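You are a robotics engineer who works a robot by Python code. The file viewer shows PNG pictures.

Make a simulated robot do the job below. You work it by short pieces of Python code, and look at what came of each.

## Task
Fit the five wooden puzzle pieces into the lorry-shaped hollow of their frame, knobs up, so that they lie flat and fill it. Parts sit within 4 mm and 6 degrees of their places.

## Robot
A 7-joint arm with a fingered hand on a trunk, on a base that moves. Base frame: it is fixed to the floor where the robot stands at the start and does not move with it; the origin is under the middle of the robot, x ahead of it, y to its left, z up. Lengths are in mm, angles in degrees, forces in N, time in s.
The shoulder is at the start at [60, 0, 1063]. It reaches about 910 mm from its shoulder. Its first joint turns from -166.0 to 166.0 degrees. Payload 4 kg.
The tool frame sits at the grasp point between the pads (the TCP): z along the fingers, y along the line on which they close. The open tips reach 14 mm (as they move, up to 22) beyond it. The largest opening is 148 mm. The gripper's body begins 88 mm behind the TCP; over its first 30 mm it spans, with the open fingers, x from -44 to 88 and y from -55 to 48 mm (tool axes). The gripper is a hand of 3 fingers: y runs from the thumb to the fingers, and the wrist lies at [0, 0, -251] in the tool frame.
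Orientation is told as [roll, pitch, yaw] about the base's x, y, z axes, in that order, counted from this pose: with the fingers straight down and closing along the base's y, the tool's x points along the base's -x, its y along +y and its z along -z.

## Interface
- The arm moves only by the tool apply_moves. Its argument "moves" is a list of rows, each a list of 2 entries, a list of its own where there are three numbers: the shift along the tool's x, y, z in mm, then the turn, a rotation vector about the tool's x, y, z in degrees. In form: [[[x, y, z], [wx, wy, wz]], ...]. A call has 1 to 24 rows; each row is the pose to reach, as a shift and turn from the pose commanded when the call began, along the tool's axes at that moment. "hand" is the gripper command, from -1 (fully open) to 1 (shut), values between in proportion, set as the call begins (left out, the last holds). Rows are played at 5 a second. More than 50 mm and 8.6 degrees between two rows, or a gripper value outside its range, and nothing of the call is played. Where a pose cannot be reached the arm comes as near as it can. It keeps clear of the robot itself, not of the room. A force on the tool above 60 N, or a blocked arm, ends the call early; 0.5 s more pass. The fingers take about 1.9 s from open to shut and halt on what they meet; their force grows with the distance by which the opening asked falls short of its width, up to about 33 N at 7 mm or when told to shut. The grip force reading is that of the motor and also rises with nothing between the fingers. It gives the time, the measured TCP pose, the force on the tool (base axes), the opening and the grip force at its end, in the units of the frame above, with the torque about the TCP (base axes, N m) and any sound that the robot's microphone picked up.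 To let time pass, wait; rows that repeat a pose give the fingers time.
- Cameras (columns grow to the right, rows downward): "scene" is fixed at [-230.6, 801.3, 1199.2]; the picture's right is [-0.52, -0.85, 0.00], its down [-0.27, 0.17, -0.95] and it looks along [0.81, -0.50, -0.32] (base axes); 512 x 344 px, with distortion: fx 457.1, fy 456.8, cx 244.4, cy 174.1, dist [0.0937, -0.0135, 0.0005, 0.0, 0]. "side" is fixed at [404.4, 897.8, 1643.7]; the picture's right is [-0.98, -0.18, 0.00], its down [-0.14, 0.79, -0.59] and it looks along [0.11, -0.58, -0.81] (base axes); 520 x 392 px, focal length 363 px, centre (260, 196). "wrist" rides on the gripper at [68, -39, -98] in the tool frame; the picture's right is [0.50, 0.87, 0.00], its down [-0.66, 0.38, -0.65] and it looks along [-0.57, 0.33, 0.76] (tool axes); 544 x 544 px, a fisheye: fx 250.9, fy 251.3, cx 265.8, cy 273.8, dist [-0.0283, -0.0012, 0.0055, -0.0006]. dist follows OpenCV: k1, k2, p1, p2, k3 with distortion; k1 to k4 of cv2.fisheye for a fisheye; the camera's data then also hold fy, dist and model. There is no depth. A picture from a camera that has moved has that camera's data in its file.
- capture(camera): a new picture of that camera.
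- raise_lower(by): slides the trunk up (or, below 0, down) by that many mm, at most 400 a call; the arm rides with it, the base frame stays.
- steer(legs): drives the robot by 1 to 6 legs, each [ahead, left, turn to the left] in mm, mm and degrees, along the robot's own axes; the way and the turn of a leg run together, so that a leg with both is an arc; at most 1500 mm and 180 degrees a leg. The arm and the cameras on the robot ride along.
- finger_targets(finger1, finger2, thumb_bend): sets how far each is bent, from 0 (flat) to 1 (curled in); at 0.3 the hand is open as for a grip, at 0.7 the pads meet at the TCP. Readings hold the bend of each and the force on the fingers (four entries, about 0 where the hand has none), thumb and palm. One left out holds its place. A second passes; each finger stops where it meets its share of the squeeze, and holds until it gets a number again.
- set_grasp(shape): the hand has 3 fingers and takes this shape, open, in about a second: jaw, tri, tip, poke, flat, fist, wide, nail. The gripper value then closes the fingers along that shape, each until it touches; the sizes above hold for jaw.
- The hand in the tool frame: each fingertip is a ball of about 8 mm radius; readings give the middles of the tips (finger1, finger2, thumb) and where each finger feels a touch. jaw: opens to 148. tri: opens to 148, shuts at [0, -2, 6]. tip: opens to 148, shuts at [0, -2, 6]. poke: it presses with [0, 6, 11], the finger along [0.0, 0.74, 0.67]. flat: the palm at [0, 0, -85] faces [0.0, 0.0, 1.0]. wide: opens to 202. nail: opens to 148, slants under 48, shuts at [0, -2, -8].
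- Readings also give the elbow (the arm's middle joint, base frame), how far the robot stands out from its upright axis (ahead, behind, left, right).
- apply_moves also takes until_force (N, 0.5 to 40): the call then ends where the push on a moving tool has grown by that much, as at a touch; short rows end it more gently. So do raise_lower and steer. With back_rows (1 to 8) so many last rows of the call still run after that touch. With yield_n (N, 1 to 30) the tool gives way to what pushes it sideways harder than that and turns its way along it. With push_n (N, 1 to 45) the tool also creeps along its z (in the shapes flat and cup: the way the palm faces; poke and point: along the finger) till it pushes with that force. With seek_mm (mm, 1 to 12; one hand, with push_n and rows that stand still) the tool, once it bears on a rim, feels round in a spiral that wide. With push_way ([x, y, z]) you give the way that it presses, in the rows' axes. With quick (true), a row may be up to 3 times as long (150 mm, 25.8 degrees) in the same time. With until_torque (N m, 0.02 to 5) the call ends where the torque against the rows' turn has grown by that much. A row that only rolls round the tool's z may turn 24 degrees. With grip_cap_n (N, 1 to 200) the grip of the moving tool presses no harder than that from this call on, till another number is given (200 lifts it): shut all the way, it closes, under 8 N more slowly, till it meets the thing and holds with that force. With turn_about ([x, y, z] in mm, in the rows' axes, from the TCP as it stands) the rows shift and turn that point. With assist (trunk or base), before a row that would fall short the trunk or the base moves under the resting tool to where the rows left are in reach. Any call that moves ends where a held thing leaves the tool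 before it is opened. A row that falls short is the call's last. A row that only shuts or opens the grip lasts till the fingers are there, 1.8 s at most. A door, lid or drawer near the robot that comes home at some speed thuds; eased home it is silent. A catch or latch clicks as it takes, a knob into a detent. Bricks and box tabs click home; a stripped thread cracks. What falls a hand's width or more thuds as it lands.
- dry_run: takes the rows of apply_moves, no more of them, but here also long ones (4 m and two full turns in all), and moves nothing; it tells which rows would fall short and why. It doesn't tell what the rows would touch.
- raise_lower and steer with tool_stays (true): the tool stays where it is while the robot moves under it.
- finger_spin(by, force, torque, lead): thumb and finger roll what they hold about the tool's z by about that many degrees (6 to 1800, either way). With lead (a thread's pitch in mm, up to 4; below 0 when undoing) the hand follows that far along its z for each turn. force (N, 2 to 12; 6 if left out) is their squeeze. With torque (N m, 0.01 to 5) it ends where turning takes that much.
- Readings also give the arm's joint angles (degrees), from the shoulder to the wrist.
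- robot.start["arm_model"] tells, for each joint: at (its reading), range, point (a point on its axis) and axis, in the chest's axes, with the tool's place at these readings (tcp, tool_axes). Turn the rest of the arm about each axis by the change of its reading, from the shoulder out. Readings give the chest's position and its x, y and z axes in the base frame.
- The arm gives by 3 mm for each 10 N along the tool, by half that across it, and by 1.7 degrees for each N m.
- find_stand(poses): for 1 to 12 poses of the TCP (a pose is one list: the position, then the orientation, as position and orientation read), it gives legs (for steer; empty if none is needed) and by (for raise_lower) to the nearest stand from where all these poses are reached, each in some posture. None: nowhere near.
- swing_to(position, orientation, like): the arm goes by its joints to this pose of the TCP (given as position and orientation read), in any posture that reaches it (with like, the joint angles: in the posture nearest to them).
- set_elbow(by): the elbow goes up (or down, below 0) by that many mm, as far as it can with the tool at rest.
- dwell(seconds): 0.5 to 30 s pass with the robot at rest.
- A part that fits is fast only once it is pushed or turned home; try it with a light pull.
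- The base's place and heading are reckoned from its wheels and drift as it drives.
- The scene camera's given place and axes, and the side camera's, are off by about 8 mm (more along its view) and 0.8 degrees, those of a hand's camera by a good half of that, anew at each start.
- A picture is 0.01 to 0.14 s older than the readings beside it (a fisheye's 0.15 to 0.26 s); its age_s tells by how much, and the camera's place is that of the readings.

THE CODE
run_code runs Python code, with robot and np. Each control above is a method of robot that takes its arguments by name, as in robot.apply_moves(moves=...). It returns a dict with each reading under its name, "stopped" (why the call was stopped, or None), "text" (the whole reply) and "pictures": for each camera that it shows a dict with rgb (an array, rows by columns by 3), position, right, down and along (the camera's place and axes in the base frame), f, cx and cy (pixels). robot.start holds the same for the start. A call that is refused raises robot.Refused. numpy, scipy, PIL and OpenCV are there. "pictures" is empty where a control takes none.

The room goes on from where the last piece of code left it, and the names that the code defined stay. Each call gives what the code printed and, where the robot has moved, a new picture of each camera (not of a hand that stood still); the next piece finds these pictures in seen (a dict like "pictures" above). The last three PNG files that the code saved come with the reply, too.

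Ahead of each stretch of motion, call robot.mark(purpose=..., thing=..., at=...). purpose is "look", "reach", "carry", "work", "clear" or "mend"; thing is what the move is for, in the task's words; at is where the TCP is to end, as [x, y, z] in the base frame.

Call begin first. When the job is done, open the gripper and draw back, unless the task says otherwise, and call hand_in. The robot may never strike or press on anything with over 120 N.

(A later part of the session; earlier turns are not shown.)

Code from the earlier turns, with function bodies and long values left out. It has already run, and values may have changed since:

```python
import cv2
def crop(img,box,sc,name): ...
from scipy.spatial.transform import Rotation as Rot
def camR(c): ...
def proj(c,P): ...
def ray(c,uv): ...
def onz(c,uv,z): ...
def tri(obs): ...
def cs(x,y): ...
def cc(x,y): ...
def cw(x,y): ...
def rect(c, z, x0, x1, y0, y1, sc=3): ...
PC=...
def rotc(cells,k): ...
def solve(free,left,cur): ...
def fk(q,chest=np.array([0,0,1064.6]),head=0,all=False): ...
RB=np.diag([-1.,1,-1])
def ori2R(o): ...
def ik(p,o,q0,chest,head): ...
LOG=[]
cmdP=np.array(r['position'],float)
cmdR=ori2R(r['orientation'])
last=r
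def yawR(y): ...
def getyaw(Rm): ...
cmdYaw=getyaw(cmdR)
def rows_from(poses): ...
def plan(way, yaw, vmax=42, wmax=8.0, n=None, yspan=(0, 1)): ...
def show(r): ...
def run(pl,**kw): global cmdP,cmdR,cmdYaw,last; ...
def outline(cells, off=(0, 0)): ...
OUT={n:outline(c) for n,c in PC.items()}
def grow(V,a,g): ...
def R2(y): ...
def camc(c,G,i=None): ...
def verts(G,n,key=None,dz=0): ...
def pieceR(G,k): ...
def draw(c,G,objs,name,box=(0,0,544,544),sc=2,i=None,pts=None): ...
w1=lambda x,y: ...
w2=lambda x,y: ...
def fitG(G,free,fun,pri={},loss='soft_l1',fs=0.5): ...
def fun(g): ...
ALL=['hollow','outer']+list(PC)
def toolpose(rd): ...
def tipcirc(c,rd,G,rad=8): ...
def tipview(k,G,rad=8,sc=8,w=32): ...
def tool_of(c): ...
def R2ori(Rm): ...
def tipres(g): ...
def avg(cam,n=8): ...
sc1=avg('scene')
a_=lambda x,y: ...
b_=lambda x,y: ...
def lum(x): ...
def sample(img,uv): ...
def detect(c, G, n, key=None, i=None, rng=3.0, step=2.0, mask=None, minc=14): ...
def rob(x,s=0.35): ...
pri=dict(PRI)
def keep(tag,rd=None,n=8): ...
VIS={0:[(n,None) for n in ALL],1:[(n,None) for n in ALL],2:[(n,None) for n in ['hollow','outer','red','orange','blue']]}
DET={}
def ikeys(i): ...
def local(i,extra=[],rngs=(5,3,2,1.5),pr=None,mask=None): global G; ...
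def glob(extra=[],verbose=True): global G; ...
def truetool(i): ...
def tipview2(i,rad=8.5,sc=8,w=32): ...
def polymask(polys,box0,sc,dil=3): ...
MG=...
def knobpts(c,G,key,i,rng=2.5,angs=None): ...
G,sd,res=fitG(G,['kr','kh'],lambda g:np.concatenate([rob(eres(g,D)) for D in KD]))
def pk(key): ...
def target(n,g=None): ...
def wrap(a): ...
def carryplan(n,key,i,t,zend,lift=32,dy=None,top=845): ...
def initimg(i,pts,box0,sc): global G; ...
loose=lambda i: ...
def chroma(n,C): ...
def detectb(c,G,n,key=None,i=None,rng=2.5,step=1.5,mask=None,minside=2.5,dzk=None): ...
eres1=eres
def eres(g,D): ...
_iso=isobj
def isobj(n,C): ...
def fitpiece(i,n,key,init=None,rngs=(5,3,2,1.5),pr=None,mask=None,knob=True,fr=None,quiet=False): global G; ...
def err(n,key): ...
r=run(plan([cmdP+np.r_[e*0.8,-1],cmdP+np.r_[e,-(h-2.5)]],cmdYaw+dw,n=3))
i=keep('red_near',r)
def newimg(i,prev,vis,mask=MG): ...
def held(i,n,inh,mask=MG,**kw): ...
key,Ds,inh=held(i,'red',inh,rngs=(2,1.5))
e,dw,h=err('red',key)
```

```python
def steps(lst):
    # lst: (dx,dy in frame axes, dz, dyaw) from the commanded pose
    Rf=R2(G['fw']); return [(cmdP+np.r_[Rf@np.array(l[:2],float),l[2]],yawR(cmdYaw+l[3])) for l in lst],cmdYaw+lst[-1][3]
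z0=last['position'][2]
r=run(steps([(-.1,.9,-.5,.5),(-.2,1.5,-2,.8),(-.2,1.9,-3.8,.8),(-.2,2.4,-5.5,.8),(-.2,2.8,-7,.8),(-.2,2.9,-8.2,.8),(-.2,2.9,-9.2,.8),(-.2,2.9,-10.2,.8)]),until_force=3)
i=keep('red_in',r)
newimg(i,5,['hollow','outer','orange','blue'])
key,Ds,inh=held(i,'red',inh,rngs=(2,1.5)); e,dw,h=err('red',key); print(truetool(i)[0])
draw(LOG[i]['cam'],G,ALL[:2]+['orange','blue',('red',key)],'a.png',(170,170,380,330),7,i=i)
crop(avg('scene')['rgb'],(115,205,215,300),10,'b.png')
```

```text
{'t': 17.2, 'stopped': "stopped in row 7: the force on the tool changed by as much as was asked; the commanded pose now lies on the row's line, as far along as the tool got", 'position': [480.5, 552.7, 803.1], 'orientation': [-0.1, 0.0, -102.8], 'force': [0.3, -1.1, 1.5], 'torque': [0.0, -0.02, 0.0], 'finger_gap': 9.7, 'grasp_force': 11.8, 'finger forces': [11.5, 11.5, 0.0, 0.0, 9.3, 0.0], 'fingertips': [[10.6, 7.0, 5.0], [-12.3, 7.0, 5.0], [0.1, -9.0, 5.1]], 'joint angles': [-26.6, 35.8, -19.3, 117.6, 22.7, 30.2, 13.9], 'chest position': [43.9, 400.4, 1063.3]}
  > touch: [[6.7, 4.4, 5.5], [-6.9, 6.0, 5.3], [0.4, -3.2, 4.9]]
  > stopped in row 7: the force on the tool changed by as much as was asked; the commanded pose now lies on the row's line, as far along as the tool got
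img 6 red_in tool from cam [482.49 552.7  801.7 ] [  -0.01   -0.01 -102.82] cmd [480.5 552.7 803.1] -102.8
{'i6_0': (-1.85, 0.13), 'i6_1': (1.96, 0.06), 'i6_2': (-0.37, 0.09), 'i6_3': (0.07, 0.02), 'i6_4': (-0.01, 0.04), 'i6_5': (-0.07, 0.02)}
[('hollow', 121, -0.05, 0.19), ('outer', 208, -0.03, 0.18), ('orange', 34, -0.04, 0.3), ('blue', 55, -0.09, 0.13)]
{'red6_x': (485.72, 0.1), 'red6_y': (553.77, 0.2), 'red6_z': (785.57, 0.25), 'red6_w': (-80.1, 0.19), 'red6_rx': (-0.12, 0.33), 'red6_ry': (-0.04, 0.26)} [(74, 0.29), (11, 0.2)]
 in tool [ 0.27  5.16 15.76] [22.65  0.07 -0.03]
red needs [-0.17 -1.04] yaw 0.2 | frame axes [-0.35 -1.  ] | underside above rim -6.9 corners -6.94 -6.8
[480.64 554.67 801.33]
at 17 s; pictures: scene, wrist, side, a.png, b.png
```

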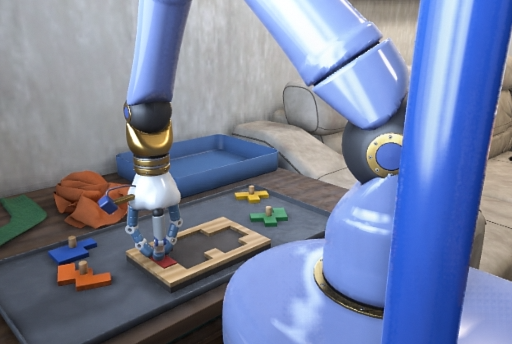

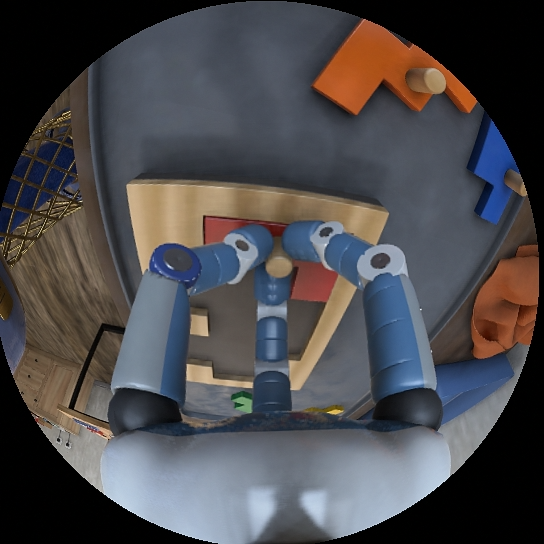

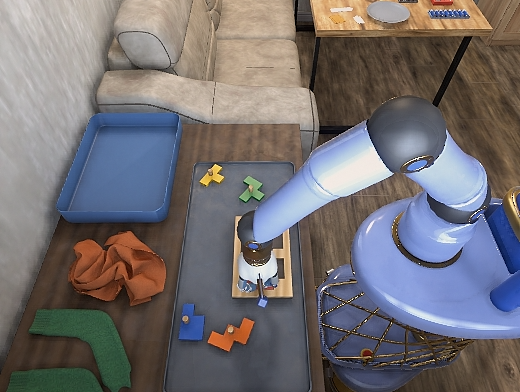

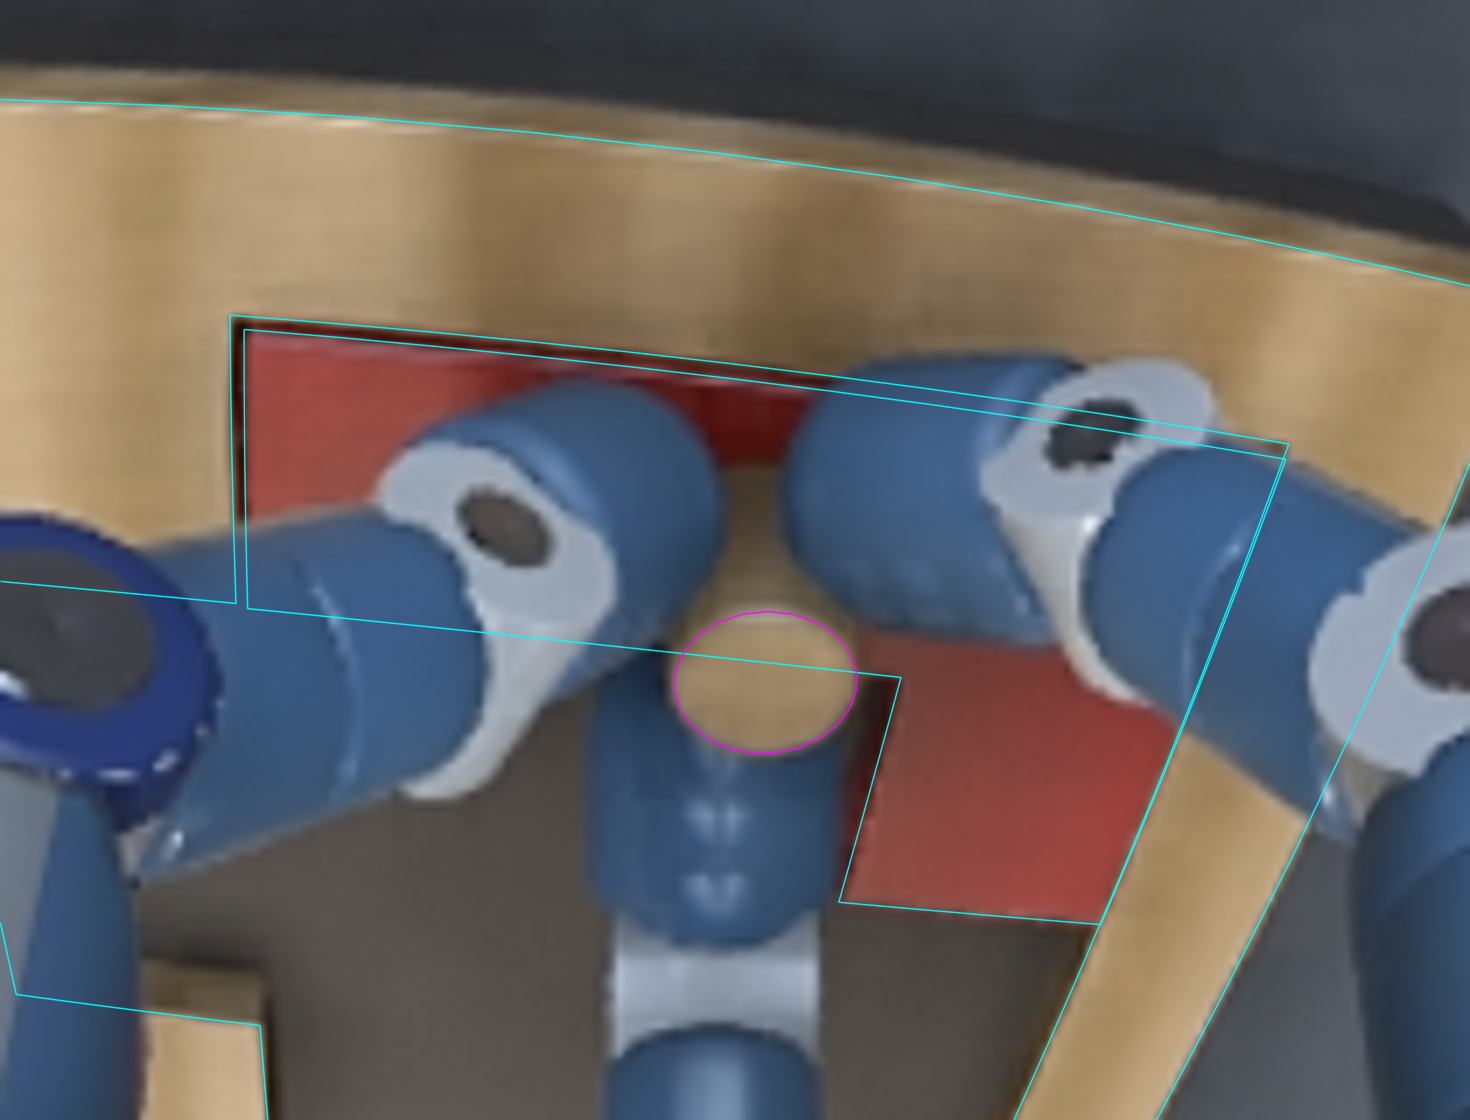

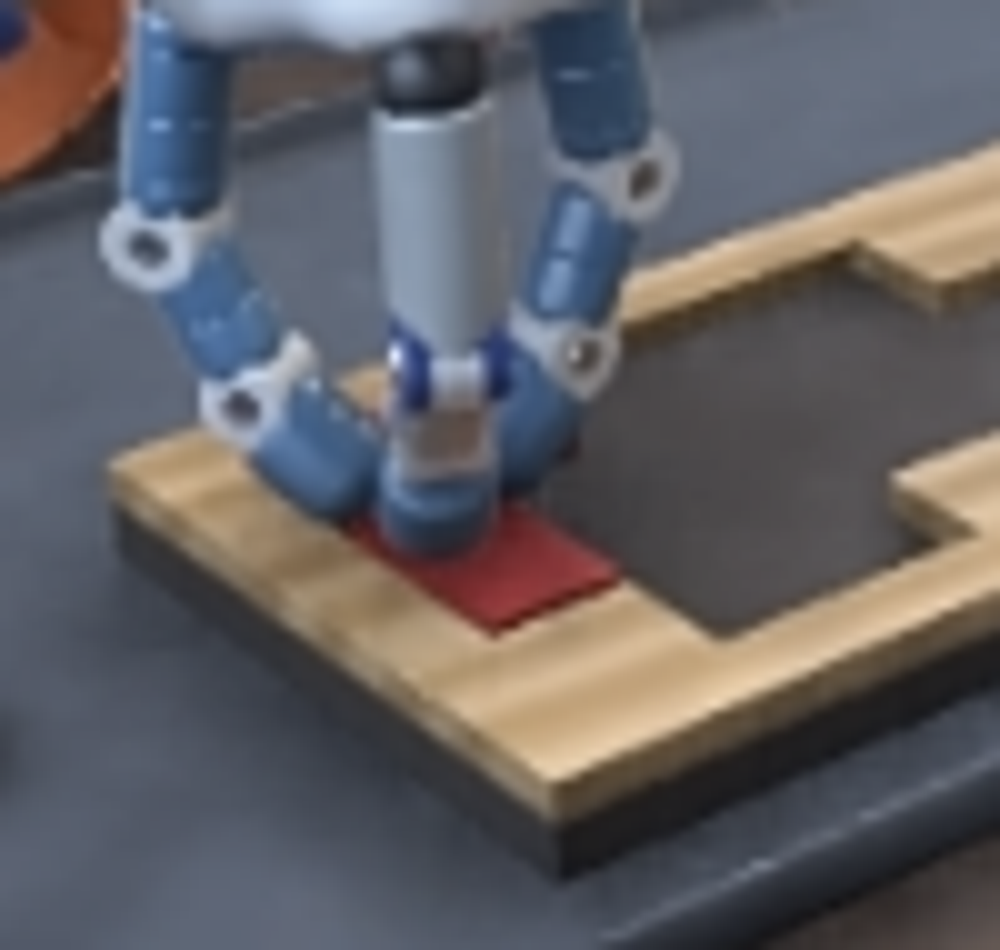

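```python
def run(pl,**kw):
    global cmdP,cmdR,cmdYaw,last
    import re
    poses,yaw=pl
    r=robot.apply_moves(moves=rows_from(poses),**kw); last=r
    if r['stopped'] is None: cmdP,cmdR=poses[-1][0].copy(),poses[-1][1].copy(); cmdYaw=yaw
    else:
        m=re.search(r'row (\d+)',r['stopped']); k=int(m.group(1))-1 if m else len(poses)-1
        # nearest point of the rows' line
        pts=[cmdP]+[p for p,_ in poses]; meas=np.array(r['position'],float); best=None
        for j in range(max(0,k-2),k+1):
            a,b=pts[j],pts[j+1]; t=np.clip((meas-a)@(b-a)/max((b-a)@(b-a),1e-9),0,1); q=a+t*(b-a)
            if best is None or np.linalg.norm(q-meas)<best[0]: best=(np.linalg.norm(q-meas),q,j)
        cmdP=best[1]; cmdR=poses[best[2]][1].copy(); y=getyaw(cmdR); cmdYaw=y+360*np.round((yaw-y)/360)
    show(r); return r
cmdP=np.array([481.14,552.57,801.0]); cmdYaw=-102.84; cmdR=yawR(cmdYaw)
def hop(end,yaw,up=26,down=28,top=850,vmax=40):
    # up, over and down in one flowing path
    from scipy.special import comb
    a=cmdP.copy(); end=np.array(end,float); A=a+[0,0,up]; E=end+[0,0,down]
    C=np.array([A,np.r_[a[:2],top+10],np.r_[end[:2],top+10],E]); u=np.linspace(0,1,300)
    B=sum(comb(3,j)*(u**j*(1-u)**(3-j))[:,None]*C[j] for j in range(4)); L=np.r_[0,np.cumsum(np.linalg.norm(np.diff(B,axis=0),axis=1))]
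    d=yaw-cmdYaw; N=int(max(np.ceil(L[-1]/vmax)+2,np.ceil(abs(d)/8.4),4))
    ws=np.minimum(1,np.minimum((np.arange(N)+2)/3.3,(N+1-np.arange(N))/3.8)); es=np.cumsum(ws)/ws.sum()
    poses=[(a+[0,0,up*f],cmdR.copy()) for f in(.35,1)]
    poses+=[(np.array([np.interp(L[-1]*es[j],L,B[:,k]) for k in range(3)]),yawR(cmdYaw+d*(j+1)/N)) for j in range(N)]
    poses+=[(end+[0,0,down*f],yawR(yaw)) for f in(.55,.25,.07,0)]
    return poses,yaw
def grasp_at(n,yaw,z,t=(0.2,3.5)):
    return np.r_[np.array([G[n+'_x'],G[n+'_y']])-(yawR(yaw)@np.r_[t,0])[:2],z]
robot.mark(purpose='clear',thing='red puzzle piece',at=[481,553,827])
r=run(([(cmdP.copy(),cmdR.copy())],cmdYaw),hand=0.38)
end=grasp_at('orange',-103,789)-[-0.3,1.2,0]
pl=hop(end,-103,top=842); print(len(pl[0]),end)
robot.mark(purpose='reach',thing='orange puzzle piece',at=list(map(float,end)))
r=run(pl)
i=keep('orange_open',r)
newimg(i,None,['hollow','outer','orange','blue'],mask=None)
p,Rm=truetool(i); print(p,'knob in tool',Rm.T@(np.array([G['orange_x'],G['orange_y'],G['zp']])-p))
draw(LOG[i]['cam'],G,ALL[:2]+['orange','blue'],'a.png',(100,130,460,430),4,i=i)
```

```text
{'t': 19.4, 'stopped': None, 'position': [480.7, 553.9, 802.6], 'orientation': [-0.1, 0.0, -102.8], 'force': [-1.0, -0.4, 0.7], 'torque': [0.01, 0.03, -0.01], 'finger_gap': 46.6, 'grasp_force': 0.1, 'finger forces': [0.0, 0.0, 0.0, 0.0, 1.2, 0.1], 'fingertips': [[27.6, 15.9, 6.3], [-27.1, 15.9, 6.1], [-0.4, -30.5, 6.1]], 'joint angles': [-26.7, 35.9, -19.3, 117.5, 22.7, 30.3, 14.0], 'chest position': [43.8, 400.5, 1063.4]}
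  > mean force: [-0.26, -0.22, 0.95]
  > touch: [-, -, [-4.5, -33.2, 15.0]]
12 [520.65 671.91 789.  ]
{'t': 22.3, 'stopped': None, 'position': [521.2, 673.1, 791.7], 'orientation': [-0.1, 0.0, -102.8], 'force': [1.1, 1.1, 0.3], 'torque': [0.04, -0.02, 0.03], 'finger_gap': 46.7, 'grasp_force': 0.1, 'finger forces': [0.0, 0.0, 0.1, 0.0, 0.0, 0.0], 'fingertips': [[27.6, 15.9, 6.3], [-27.1, 15.9, 6.1], [0.0, -31.4, 5.6]], 'joint angles': [-35.4, 47.1, -18.7, 96.3, 21.4, 40.2, 28.8], 'chest position': [43.9, 400.5, 1063.3]}
img 7 orange_open tool from cam [521.34 673.48 790.31] [   0.02   -0.08 -102.8 ] cmd [520.65 671.91 789.  ] -103
{'i7_0': (0.05, 0.14), 'i7_1': (-0.16, 0.08), 'i7_2': (0.03, 0.15), 'i7_3': (-0.01, 0.03), 'i7_4': (-0.05, 0.05), 'i7_5': (-0.13, 0.03)}
[('hollow', 80, -0.05, 0.26), ('outer', 102, 0.06, 0.24), ('orange', 80, 0.1, 0.27), ('blue', 49, -0.07, 0.14)]
[521.38 673.32 790.34] knob in tool [-0.22  2.55 18.6 ]
at 22 s; pictures: scene, wrist, side, a.png
```

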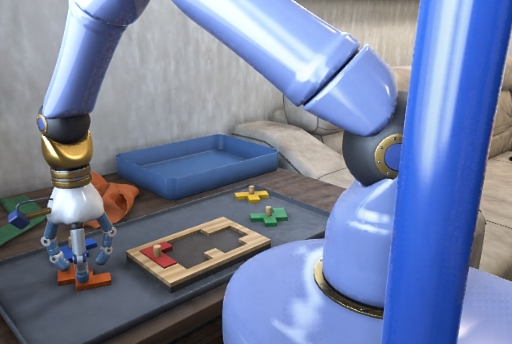

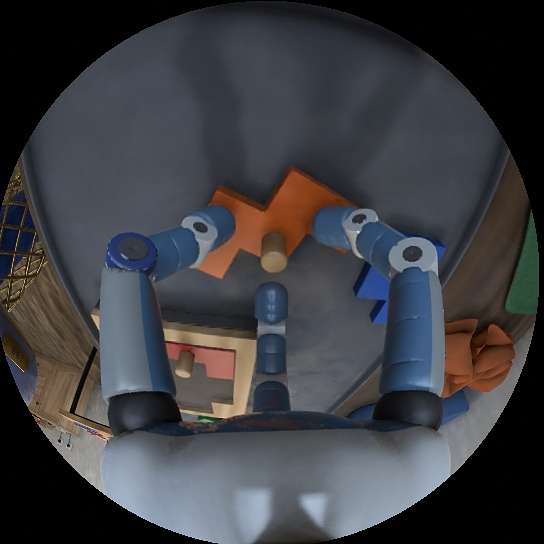

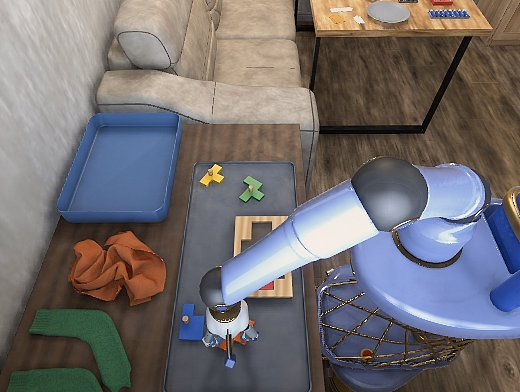

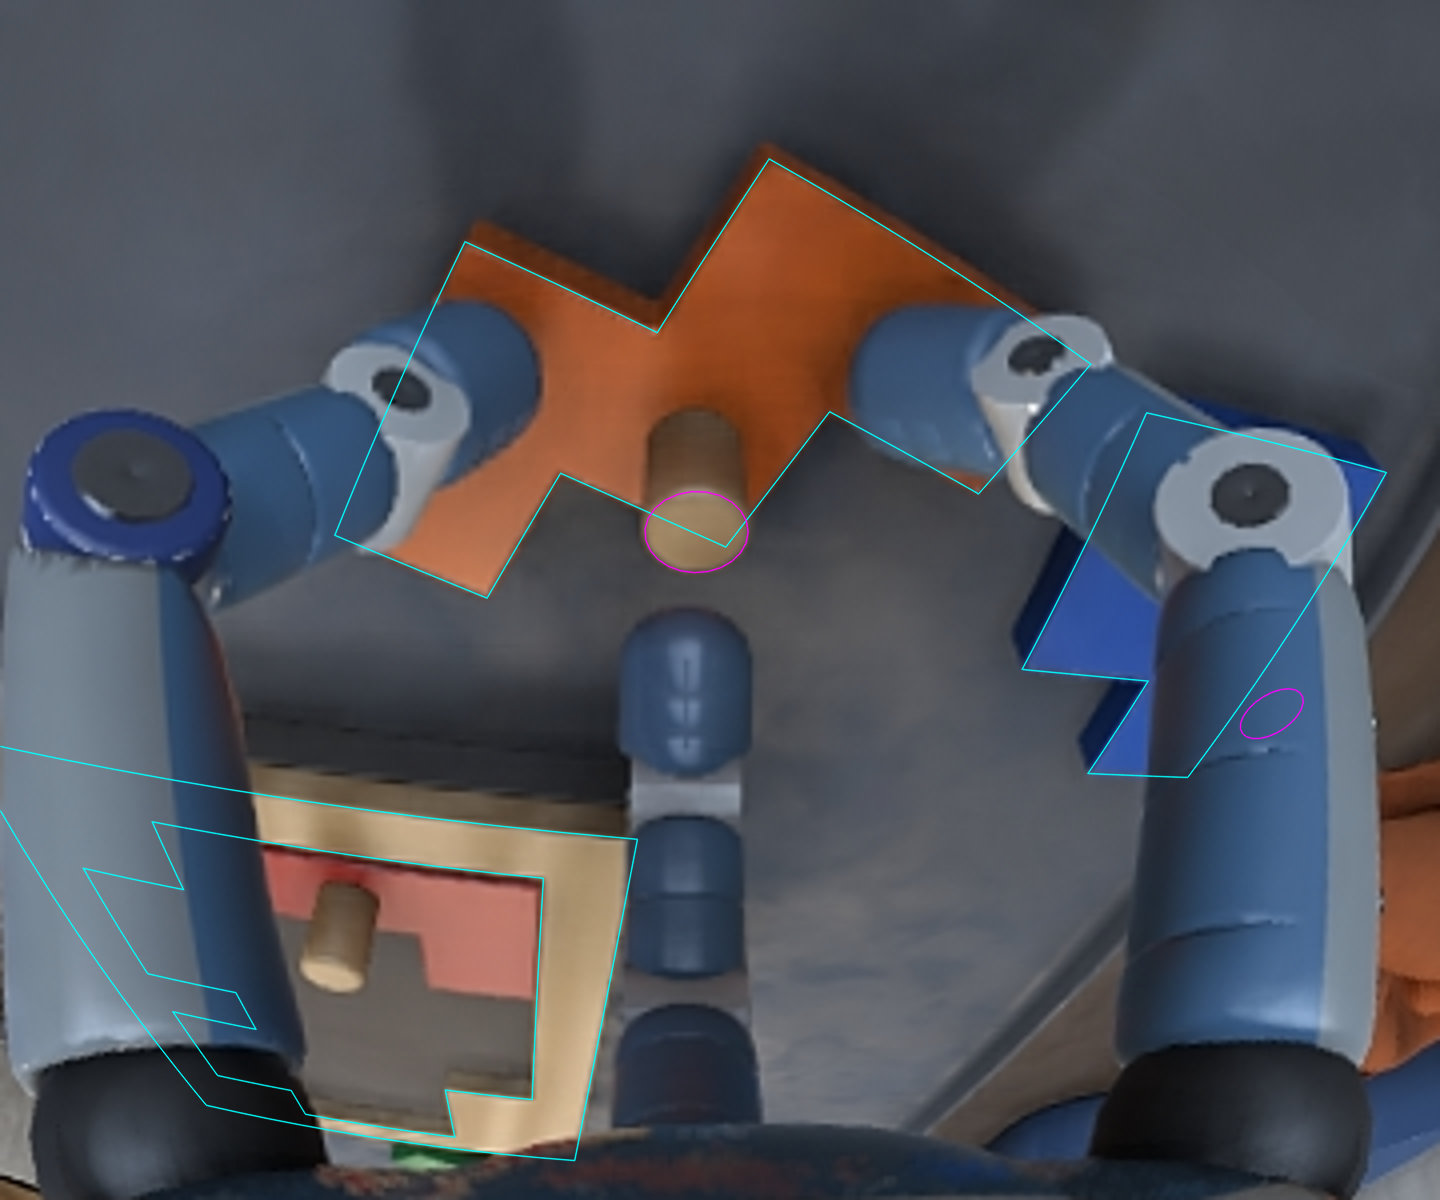

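```python
r=run(([(cmdP.copy(),cmdR.copy())],cmdYaw),hand=1,grip_cap_n=12)
i=keep('orange_grip',r)
newimg(i,7,['hollow','outer','blue'])
p,Rm=truetool(i)
Ds,inh=fitpiece(i,'orange','orange8',np.r_[(p+Rm@np.array([0.2,4,18]))[:2],G['zp'],G['orange_w'],0,0],mask=MG); print(G['zp'],p)
draw(LOG[i]['cam'],G,ALL[:2]+['blue',('orange','orange8')],'a.png',(170,150,380,330),7,i=i,pts=np.vstack([D['uv'] for D in Ds]))
```

```text
{'t': 24.4, 'stopped': None, 'position': [521.3, 673.1, 791.7], 'orientation': [-0.1, 0.0, -102.8], 'force': [-0.1, 0.2, -0.1], 'torque': [0.02, 0.0, 0.04], 'finger_gap': 9.2, 'grasp_force': 12.1, 'finger forces': [10.1, 9.7, 0.0, 0.1, 9.7, 0.1], 'fingertips': [[12.0, 5.8, 5.5], [-11.6, 5.7, 6.1], [0.3, -9.8, 4.4]], 'joint angles': [-35.4, 47.1, -18.7, 96.3, 21.4, 40.2, 28.8], 'chest position': [44.0, 400.5, 1063.3]}
  > mean force: [0.14, 0.04, 0.16]
  > touch: [[6.9, 4.3, 5.3], [-5.9, 4.2, 7.0], [1.0, -4.2, 5.3]]
img 8 orange_grip tool from cam [521.45 673.49 790.31] [   0.04   -0.07 -102.81] cmd [520.65 671.91 789.  ] -103
{'i8_0': (0.25, 0.37), 'i8_1': (0.05, 0.19), 'i8_2': (-0.52, 0.22), 'i8_3': (0.01, 0.07), 'i8_4': (-0.11, 0.07), 'i8_5': (-0.07, 0.06)}
[('hollow', 52, -0.03, 0.25), ('outer', 62, 0.04, 0.19), ('blue', 51, -0.03, 0.16)]
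{'orange8_x': (525.8, 0.05), 'orange8_y': (673.39, 0.07), 'orange8_z': (771.94, 0.21), 'orange8_w': (-8.88, 0.11), 'orange8_rx': (-1.2, 0.48), 'orange8_ry': (-0.54, 0.26)} [(114, 0.19), (62, 0.14), (10, 0.57)]
 in tool [ 0.79  4.04 17.84] [93.85  0.85 -0.95]
771.7400728594165 [521.7  673.54 789.78]
at 24 s; pictures: scene, wrist, side, a.png
```

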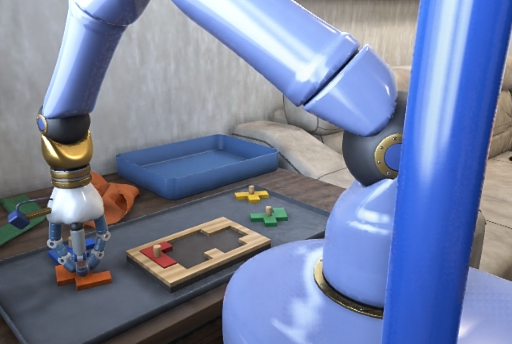

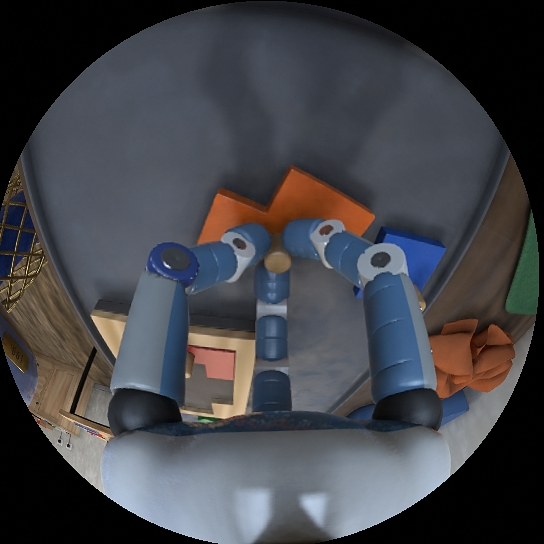

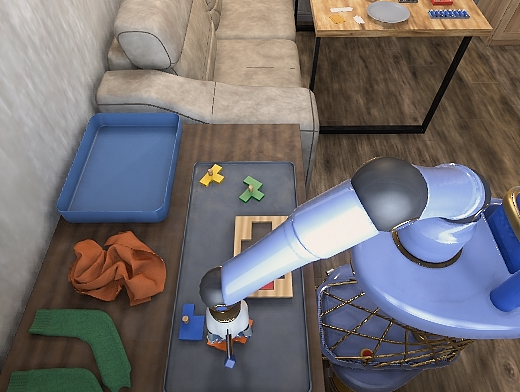

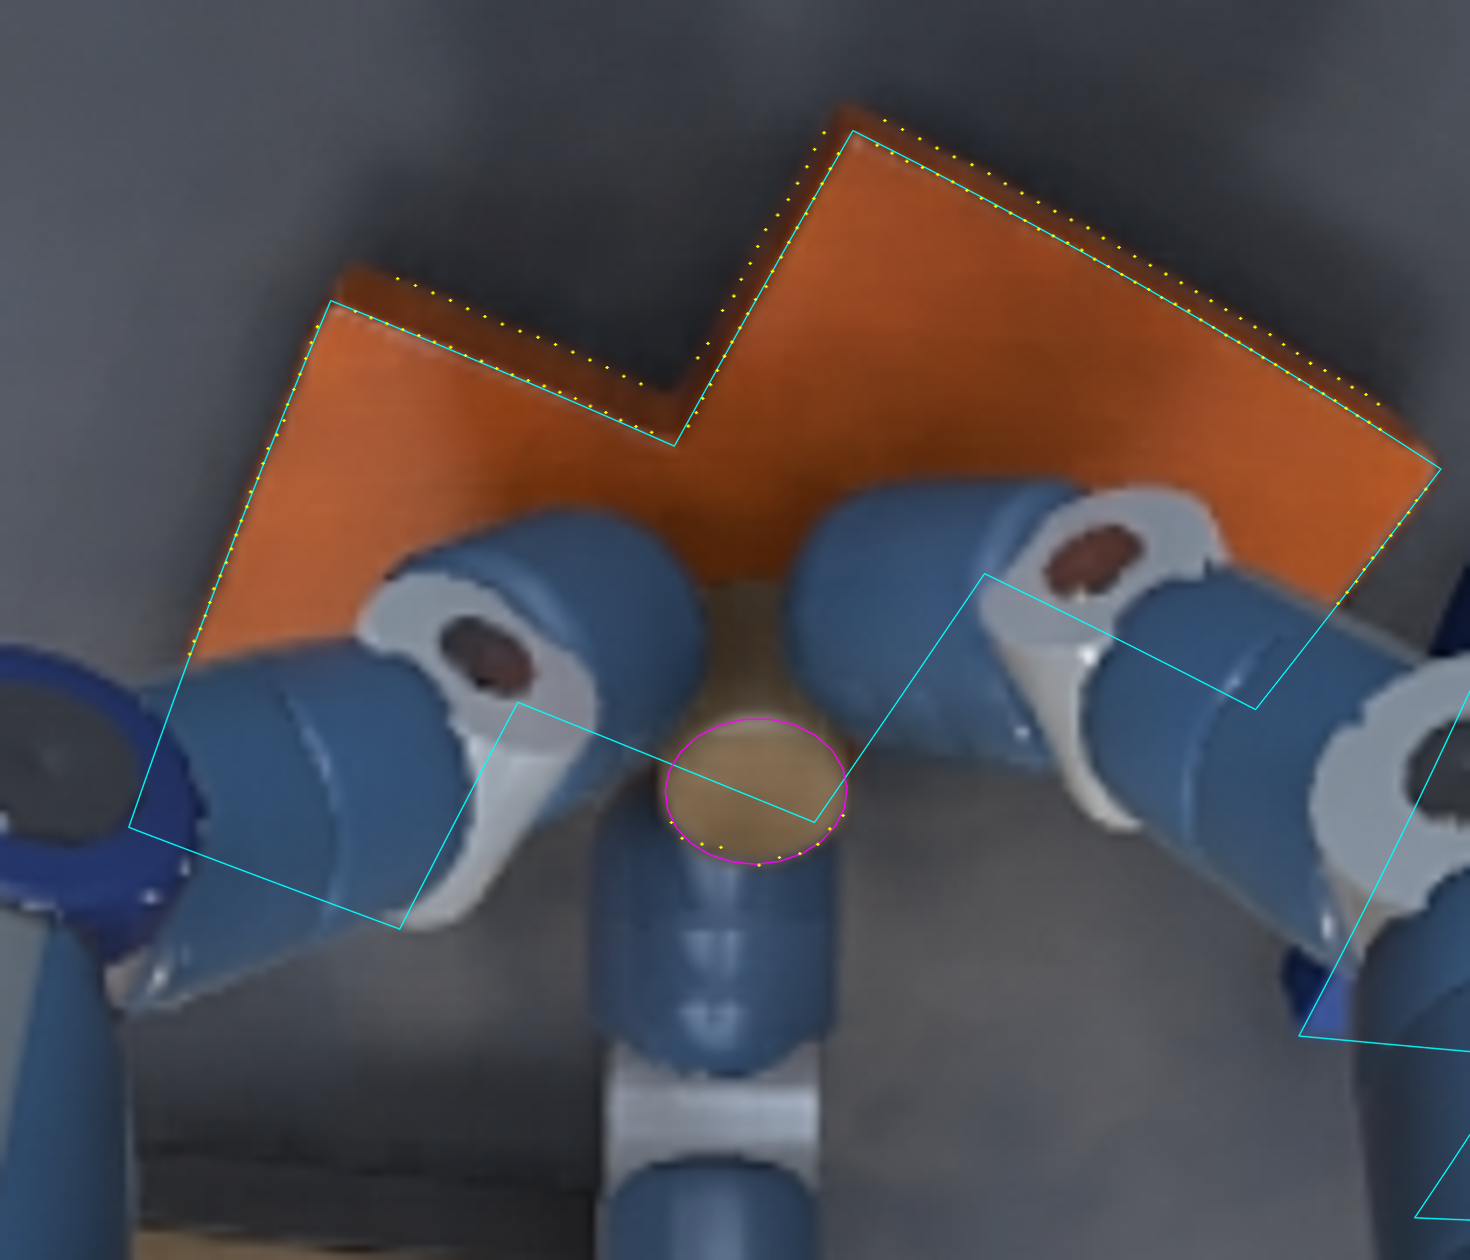

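```python
def clearance(poses,n,inh,knobs):
    from scipy.spatial.transform import Slerp
    Pp=np.array([cmdP]+[p for p,_ in poses]); sl=Slerp(range(len(Pp)),Rot.from_matrix([cmdR]+[Rm for _,Rm in poses]))
    V=grow(OUT[n],G['a'],G['gp']); worst=1e9; wf=1e9; Vo=verts(G,'outer')[:,:2].astype(np.float32)
    for t in np.linspace(0,len(Pp)-1,150):
        p=np.array([np.interp(t,range(len(Pp)),Pp[:,k]) for k in range(3)]); Rm=sl(t).as_matrix()
        W=p+(inh[0]+np.c_[V,np.full(len(V),-G['th'])]@inh[1].T)@Rm.T
        for k in knobs:
            dh=-cv2.pointPolygonTest(W[:,:2].astype(np.float32),(float(k[0]),float(k[1])),True)-7; worst=min(worst,max(dh,W[:,2].min()-k[2]))
        dh=min(-cv2.pointPolygonTest(Vo,(float(w[0]),float(w[1])),True) for w in W); wf=min(wf,max(dh,W[:,2].min()-G['zf']-2))
    print('clear of knobs',round(worst,1),'of frame+pieces',round(wf,1)); return worst,wf
def knoblist(placed,but):
    return [np.r_[target(n)[0],G['zf']+22] if n in placed else np.array([G[n+'_x'],G[n+'_y'],G['zp']+20]) for n in PC if n!=but]
pl=carryplan('orange','orange8',8,inh[0],814.5,top=865)
w,wf=clearance(pl[0],'orange',inh,knoblist(['red'],'orange')); print(len(pl[0]),pl[0][-1][0],pl[1],robot.dry_run(moves=rows_from(pl[0]))['text'])
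if w>8 and wf>1:
    robot.mark(purpose='carry',thing='orange puzzle piece',at=list(map(float,np.r_[pl[0][-1][0][:2],803])))
    r=run(pl)
    i=keep('orange_above',r)
    newimg(i,None,['hollow','outer'])
    key,Ds,inh2=held(i,'orange',inh,rngs=(3,2,1.5)); e,dw,h=err('orange',key); print(truetool(i)[0])
    draw(LOG[i]['cam'],G,ALL[:2]+[('orange',key)],'a.png',(130,100,430,400),5,i=i,pts=np.vstack([D['uv'] for D in Ds+DET[i]]))
```

```text
clear of knobs 14.9 of frame+pieces 1.3
17 [483.76 406.56 814.5 ] 5.97907273861631 every row is in reach
fingertips at the last pose, as now bent (base frame): [[472.0, 412.0, 811.0], [494.0, 414.0, 810.0], [485.0, 397.0, 811.0]]
{'t': 28.3, 'stopped': None, 'position': [484.6, 406.5, 816.7], 'orientation': [-0.1, 0.0, 6.0], 'force': [0.0, 0.2, -0.3], 'torque': [0.0, 0.02, -0.02], 'finger_gap': 9.1, 'grasp_force': 12.3, 'finger forces': [10.6, 10.4, 0.0, 0.1, 9.4, 0.0], 'fingertips': [[12.4, 7.8, 4.9], [-11.6, 5.7, 6.1], [0.0, -9.3, 4.4]], 'joint angles': [13.4, 29.9, 3.1, 122.5, -3.4, 27.8, -93.4], 'chest position': [43.9, 400.5, 1062.9]}
  > touch: [[7.2, 4.9, 5.5], [-6.2, 4.4, 5.8], [0.0, -3.6, 5.2]]
img 9 orange_above tool from cam [485.35 406.74 816.17] [-0.03  0.1   6.04] cmd [483.76 406.56 814.5 ] 5.98
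{'i9_0': (-0.83, 0.15), 'i9_1': (0.63, 0.17), 'i9_2': (-0.86, 0.18), 'i9_3': (-0.01, 0.06), 'i9_4': (0.04, 0.06), 'i9_5': (0.08, 0.04)}
[('hollow', 166, 0.04, 0.36), ('outer', 137, -0.05, 0.15)]
{'orange9_x': (483.55, 0.06), 'orange9_y': (411.58, 0.06), 'orange9_z': (797.69, 0.21), 'orange9_w': (99.85, 0.12), 'orange9_rx': (-0.72, 0.38), 'orange9_ry': (0.25, 0.44)} [(117, 0.49), (62, 0.14), (11, 0.27)]
 in tool [ 0.51  4.29 17.61] [93.89 -0.66  0.27]
orange needs [-0.96 -0.96] yaw 0.25 | frame axes [-1.11 -0.78] | underside above rim 5.22 corners 4.84 5.79
[484.52 407.37 815.31]
at 28 s; pictures: scene, wrist, side, a.png
```

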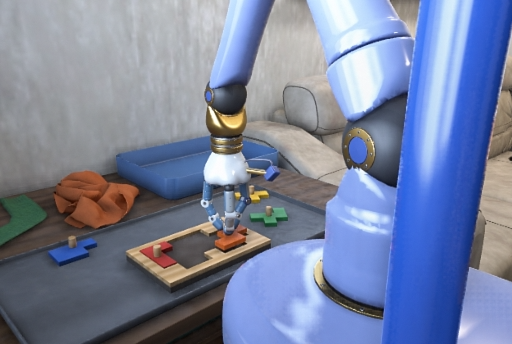

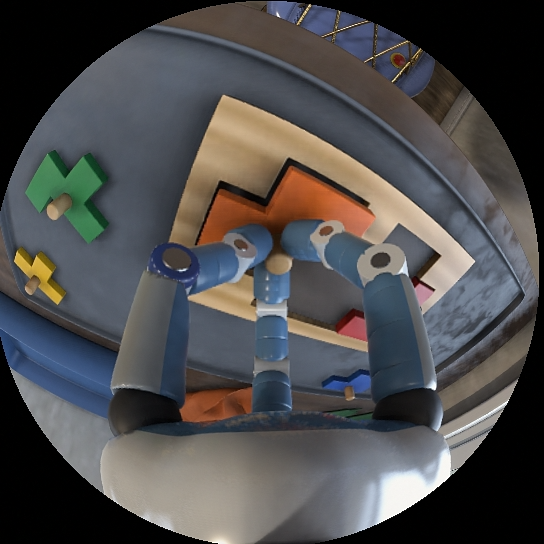

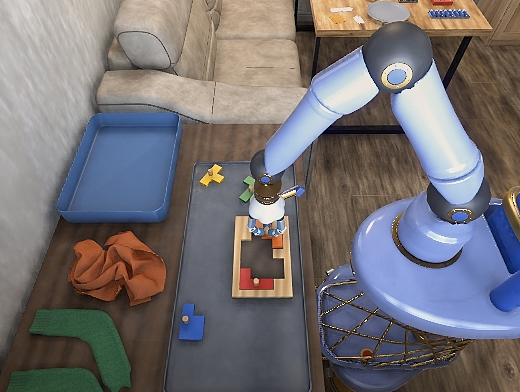

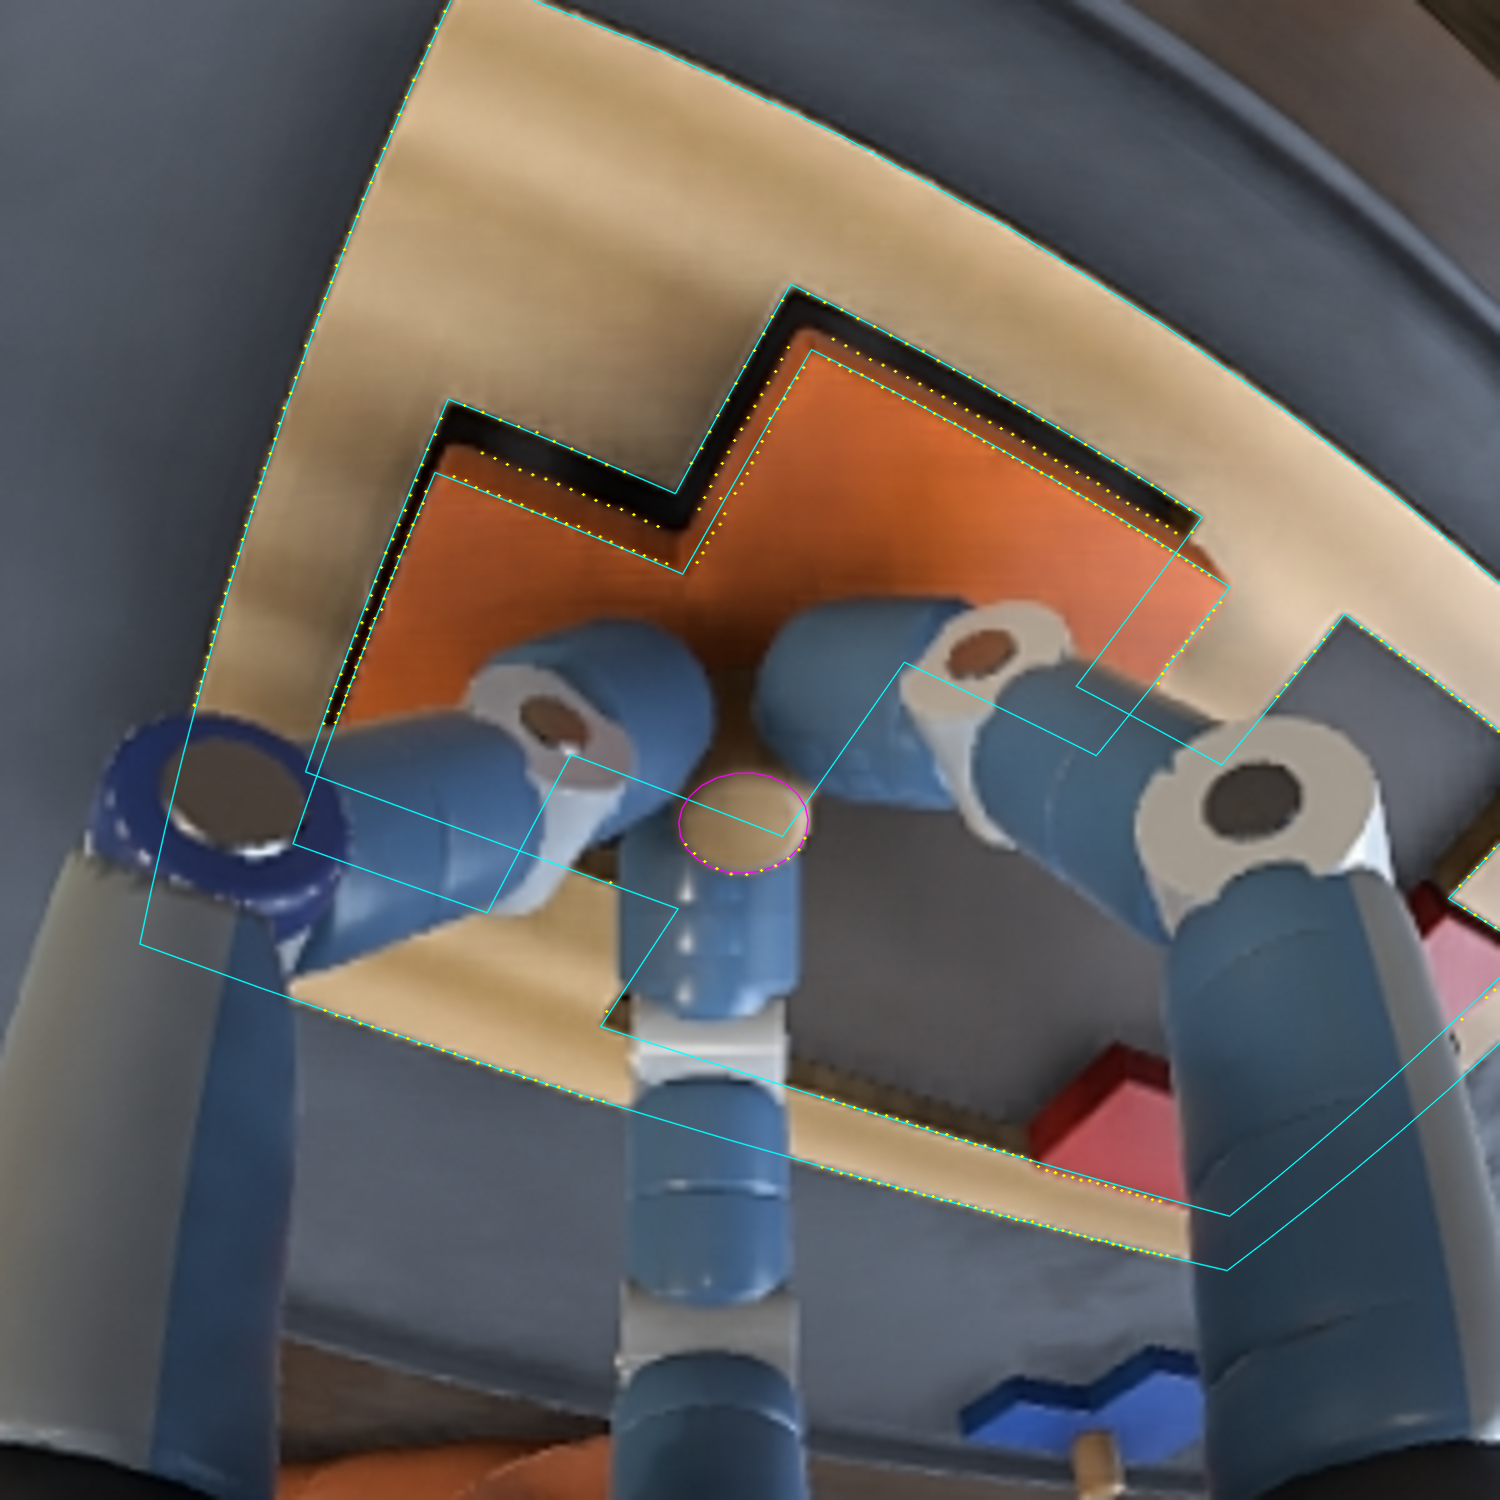

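```python
def near(n,e,dw,h,inh,prev,vis,hn=1.8):
    r=run(plan([cmdP+np.r_[e,-0.5*(h-hn)],cmdP+np.r_[e,-(h-hn)]],cmdYaw+dw,n=2))
    i=keep(n+'_near',r); newimg(i,prev,vis)
    key,Ds,ih=held(i,n,inh,rngs=(2,1.5)); e,dw,h=err(n,key); print(truetool(i)[0])
    return i,key,Ds,ih,e,dw,h
def insert(n,e,dw,h,inh,prev,vis,bias=(0,0),f=3):
    ef=R2(G['fw']).T@e; b=np.array(bias,float); D=h+7
    lst=[(*ef,-0.4*h,dw),(*ef,-h-0.5,dw),(*ef,-h-2.3,dw),(*(ef+b*.5),-h-4,dw),(*(ef+b),-h-5.5,dw),(*(ef+b),-D+.3,dw),(*(ef+b),-D-.7,dw),(*(ef+b),-D-1.7,dw),(*(ef+b),-D-2.7,dw)]
    r=run(steps(lst),until_force=f)
    i=keep(n+'_in',r); newimg(i,prev,vis)
    key,Ds,ih=held(i,n,inh,rngs=(2,1.5)); e,dw,h=err(n,key); print(truetool(i)[0])
    return i,key,Ds,ih,e,dw,h
i,key,Ds,inh2,e,dw,h=near('orange',e,dw,h,inh2,9,['hollow','outer'])
if np.abs(e).max()<1.2 and abs(dw)<1:
    i,key,Ds,inh2,e,dw,h=insert('orange',e*0.7,dw*.7,h,inh2,i,['hollow','outer'],bias=(-.4,-.4))
draw(LOG[i]['cam'],G,ALL[:2]+[('orange',key)],'a.png',(170,140,390,320),7,i=i)
crop(avg('scene')['rgb'],(115,195,285,300),8,'b.png')
```

```text
{'t': 29.2, 'stopped': None, 'position': [482.9, 406.3, 812.1], 'orientation': [0.0, 0.0, 6.4], 'force': [-0.6, 0.3, 0.1], 'torque': [-0.02, -0.01, 0.02], 'finger_gap': 9.1, 'grasp_force': 12.1, 'finger forces': [11.0, 10.6, 0.1, 0.0, 9.2, 0.0], 'fingertips': [[12.4, 7.8, 4.9], [-11.6, 5.7, 6.1], [0.0, -9.3, 4.4]], 'joint angles': [13.6, 30.4, 3.2, 122.5, -3.6, 27.2, -93.8], 'chest position': [44.0, 400.4, 1062.9]}
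  > touch: [[6.8, 5.6, 5.4], [-5.7, 5.0, 6.4], [0.6, -4.5, 4.1]]
img 10 orange_near tool from cam [485.15 406.83 811.98] [0.15 0.1  6.49] cmd [482.8  405.6  811.08] 6.23
{'i10_0': (-0.43, 0.14), 'i10_1': (0.76, 0.17), 'i10_2': (0.18, 0.18), 'i10_3': (0.17, 0.06), 'i10_4': (0.09, 0.05), 'i10_5': (-0.0, 0.04)}
[('hollow', 164, 0.06, 0.41), ('outer', 139, -0.05, 0.16)]
{'orange10_x': (483.72, 0.06), 'orange10_y': (411.55, 0.06), 'orange10_z': (794.52, 0.21), 'orange10_w': (100.42, 0.12), 'orange10_rx': (-0.57, 0.38), 'orange10_ry': (0.33, 0.43)} [(118, 0.46), (63, 0.21), (11, 0.32)]
 in tool [ 0.54  4.06 17.64] [93.93 -0.5   0.36]
orange needs [-1.12 -0.96] yaw -0.32 | frame axes [-1.27 -0.75] | underside above rim 2.05 corners 1.8 2.51
[484.72 407.59 812.16]
{'t': 31.6, 'stopped': "stopped in row 9: the force on the tool changed by as much as was asked; the commanded pose now lies on the row's line, as far along as the tool got", 'position': [482.2, 404.1, 804.4], 'orientation': [0.0, 0.0, 6.4], 'force': [0.3, -0.2, 1.1], 'torque': [0.02, 0.03, 0.02], 'finger_gap': 9.1, 'grasp_force': 12.1, 'finger forces': [11.6, 11.4, 0.1, 0.0, 9.7, 0.0], 'fingertips': [[12.4, 7.8, 4.9], [-11.6, 5.7, 6.1], [0.0, -9.3, 4.4]], 'joint angles': [13.6, 31.6, 3.1, 122.8, -3.9, 25.7, -93.7], 'chest position': [43.9, 400.4, 1062.9]}
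  > touch: [[7.3, 5.3, 4.6], [-7.5, 5.8, 5.7], [0.8, -4.0, 4.6]]
  > stopped in row 9: the force on the tool changed by as much as was asked; the commanded pose now lies on the row's line, as far along as the tool got
img 11 orange_in tool from cam [482.77 404.99 802.65] [0.05 0.08 6.41] cmd [481.7  404.46 802.33] 6.0
{'i11_0': (0.37, 0.13), 'i11_1': (0.63, 0.15), 'i11_2': (-0.09, 0.17), 'i11_3': (0.05, 0.06), 'i11_4': (0.12, 0.05), 'i11_5': (-0.08, 0.04)}
[('hollow', 160, 0.12, 0.39), ('outer', 112, 0.0, 0.14)]
{'orange11_x': (481.91, 0.13), 'orange11_y': (409.33, 0.07), 'orange11_z': (785.87, 0.33), 'orange11_w': (99.64, 0.17), 'orange11_rx': (-1.83, 0.65), 'orange11_ry': (0.81, 1.0)} [(115, 0.37), (11, 0.63)]
 in tool [ 0.82  3.83 16.68] [93.16 -1.72  1.05]
orange needs [0.77 1.45] yaw 0.45 | frame axes [1.01 1.3 ] | underside above rim -6.6 corners -7.52 -5.14
[483.14 405.62 802.56]
at 32 s; pictures: scene, wrist, side, a.png, b.png
```

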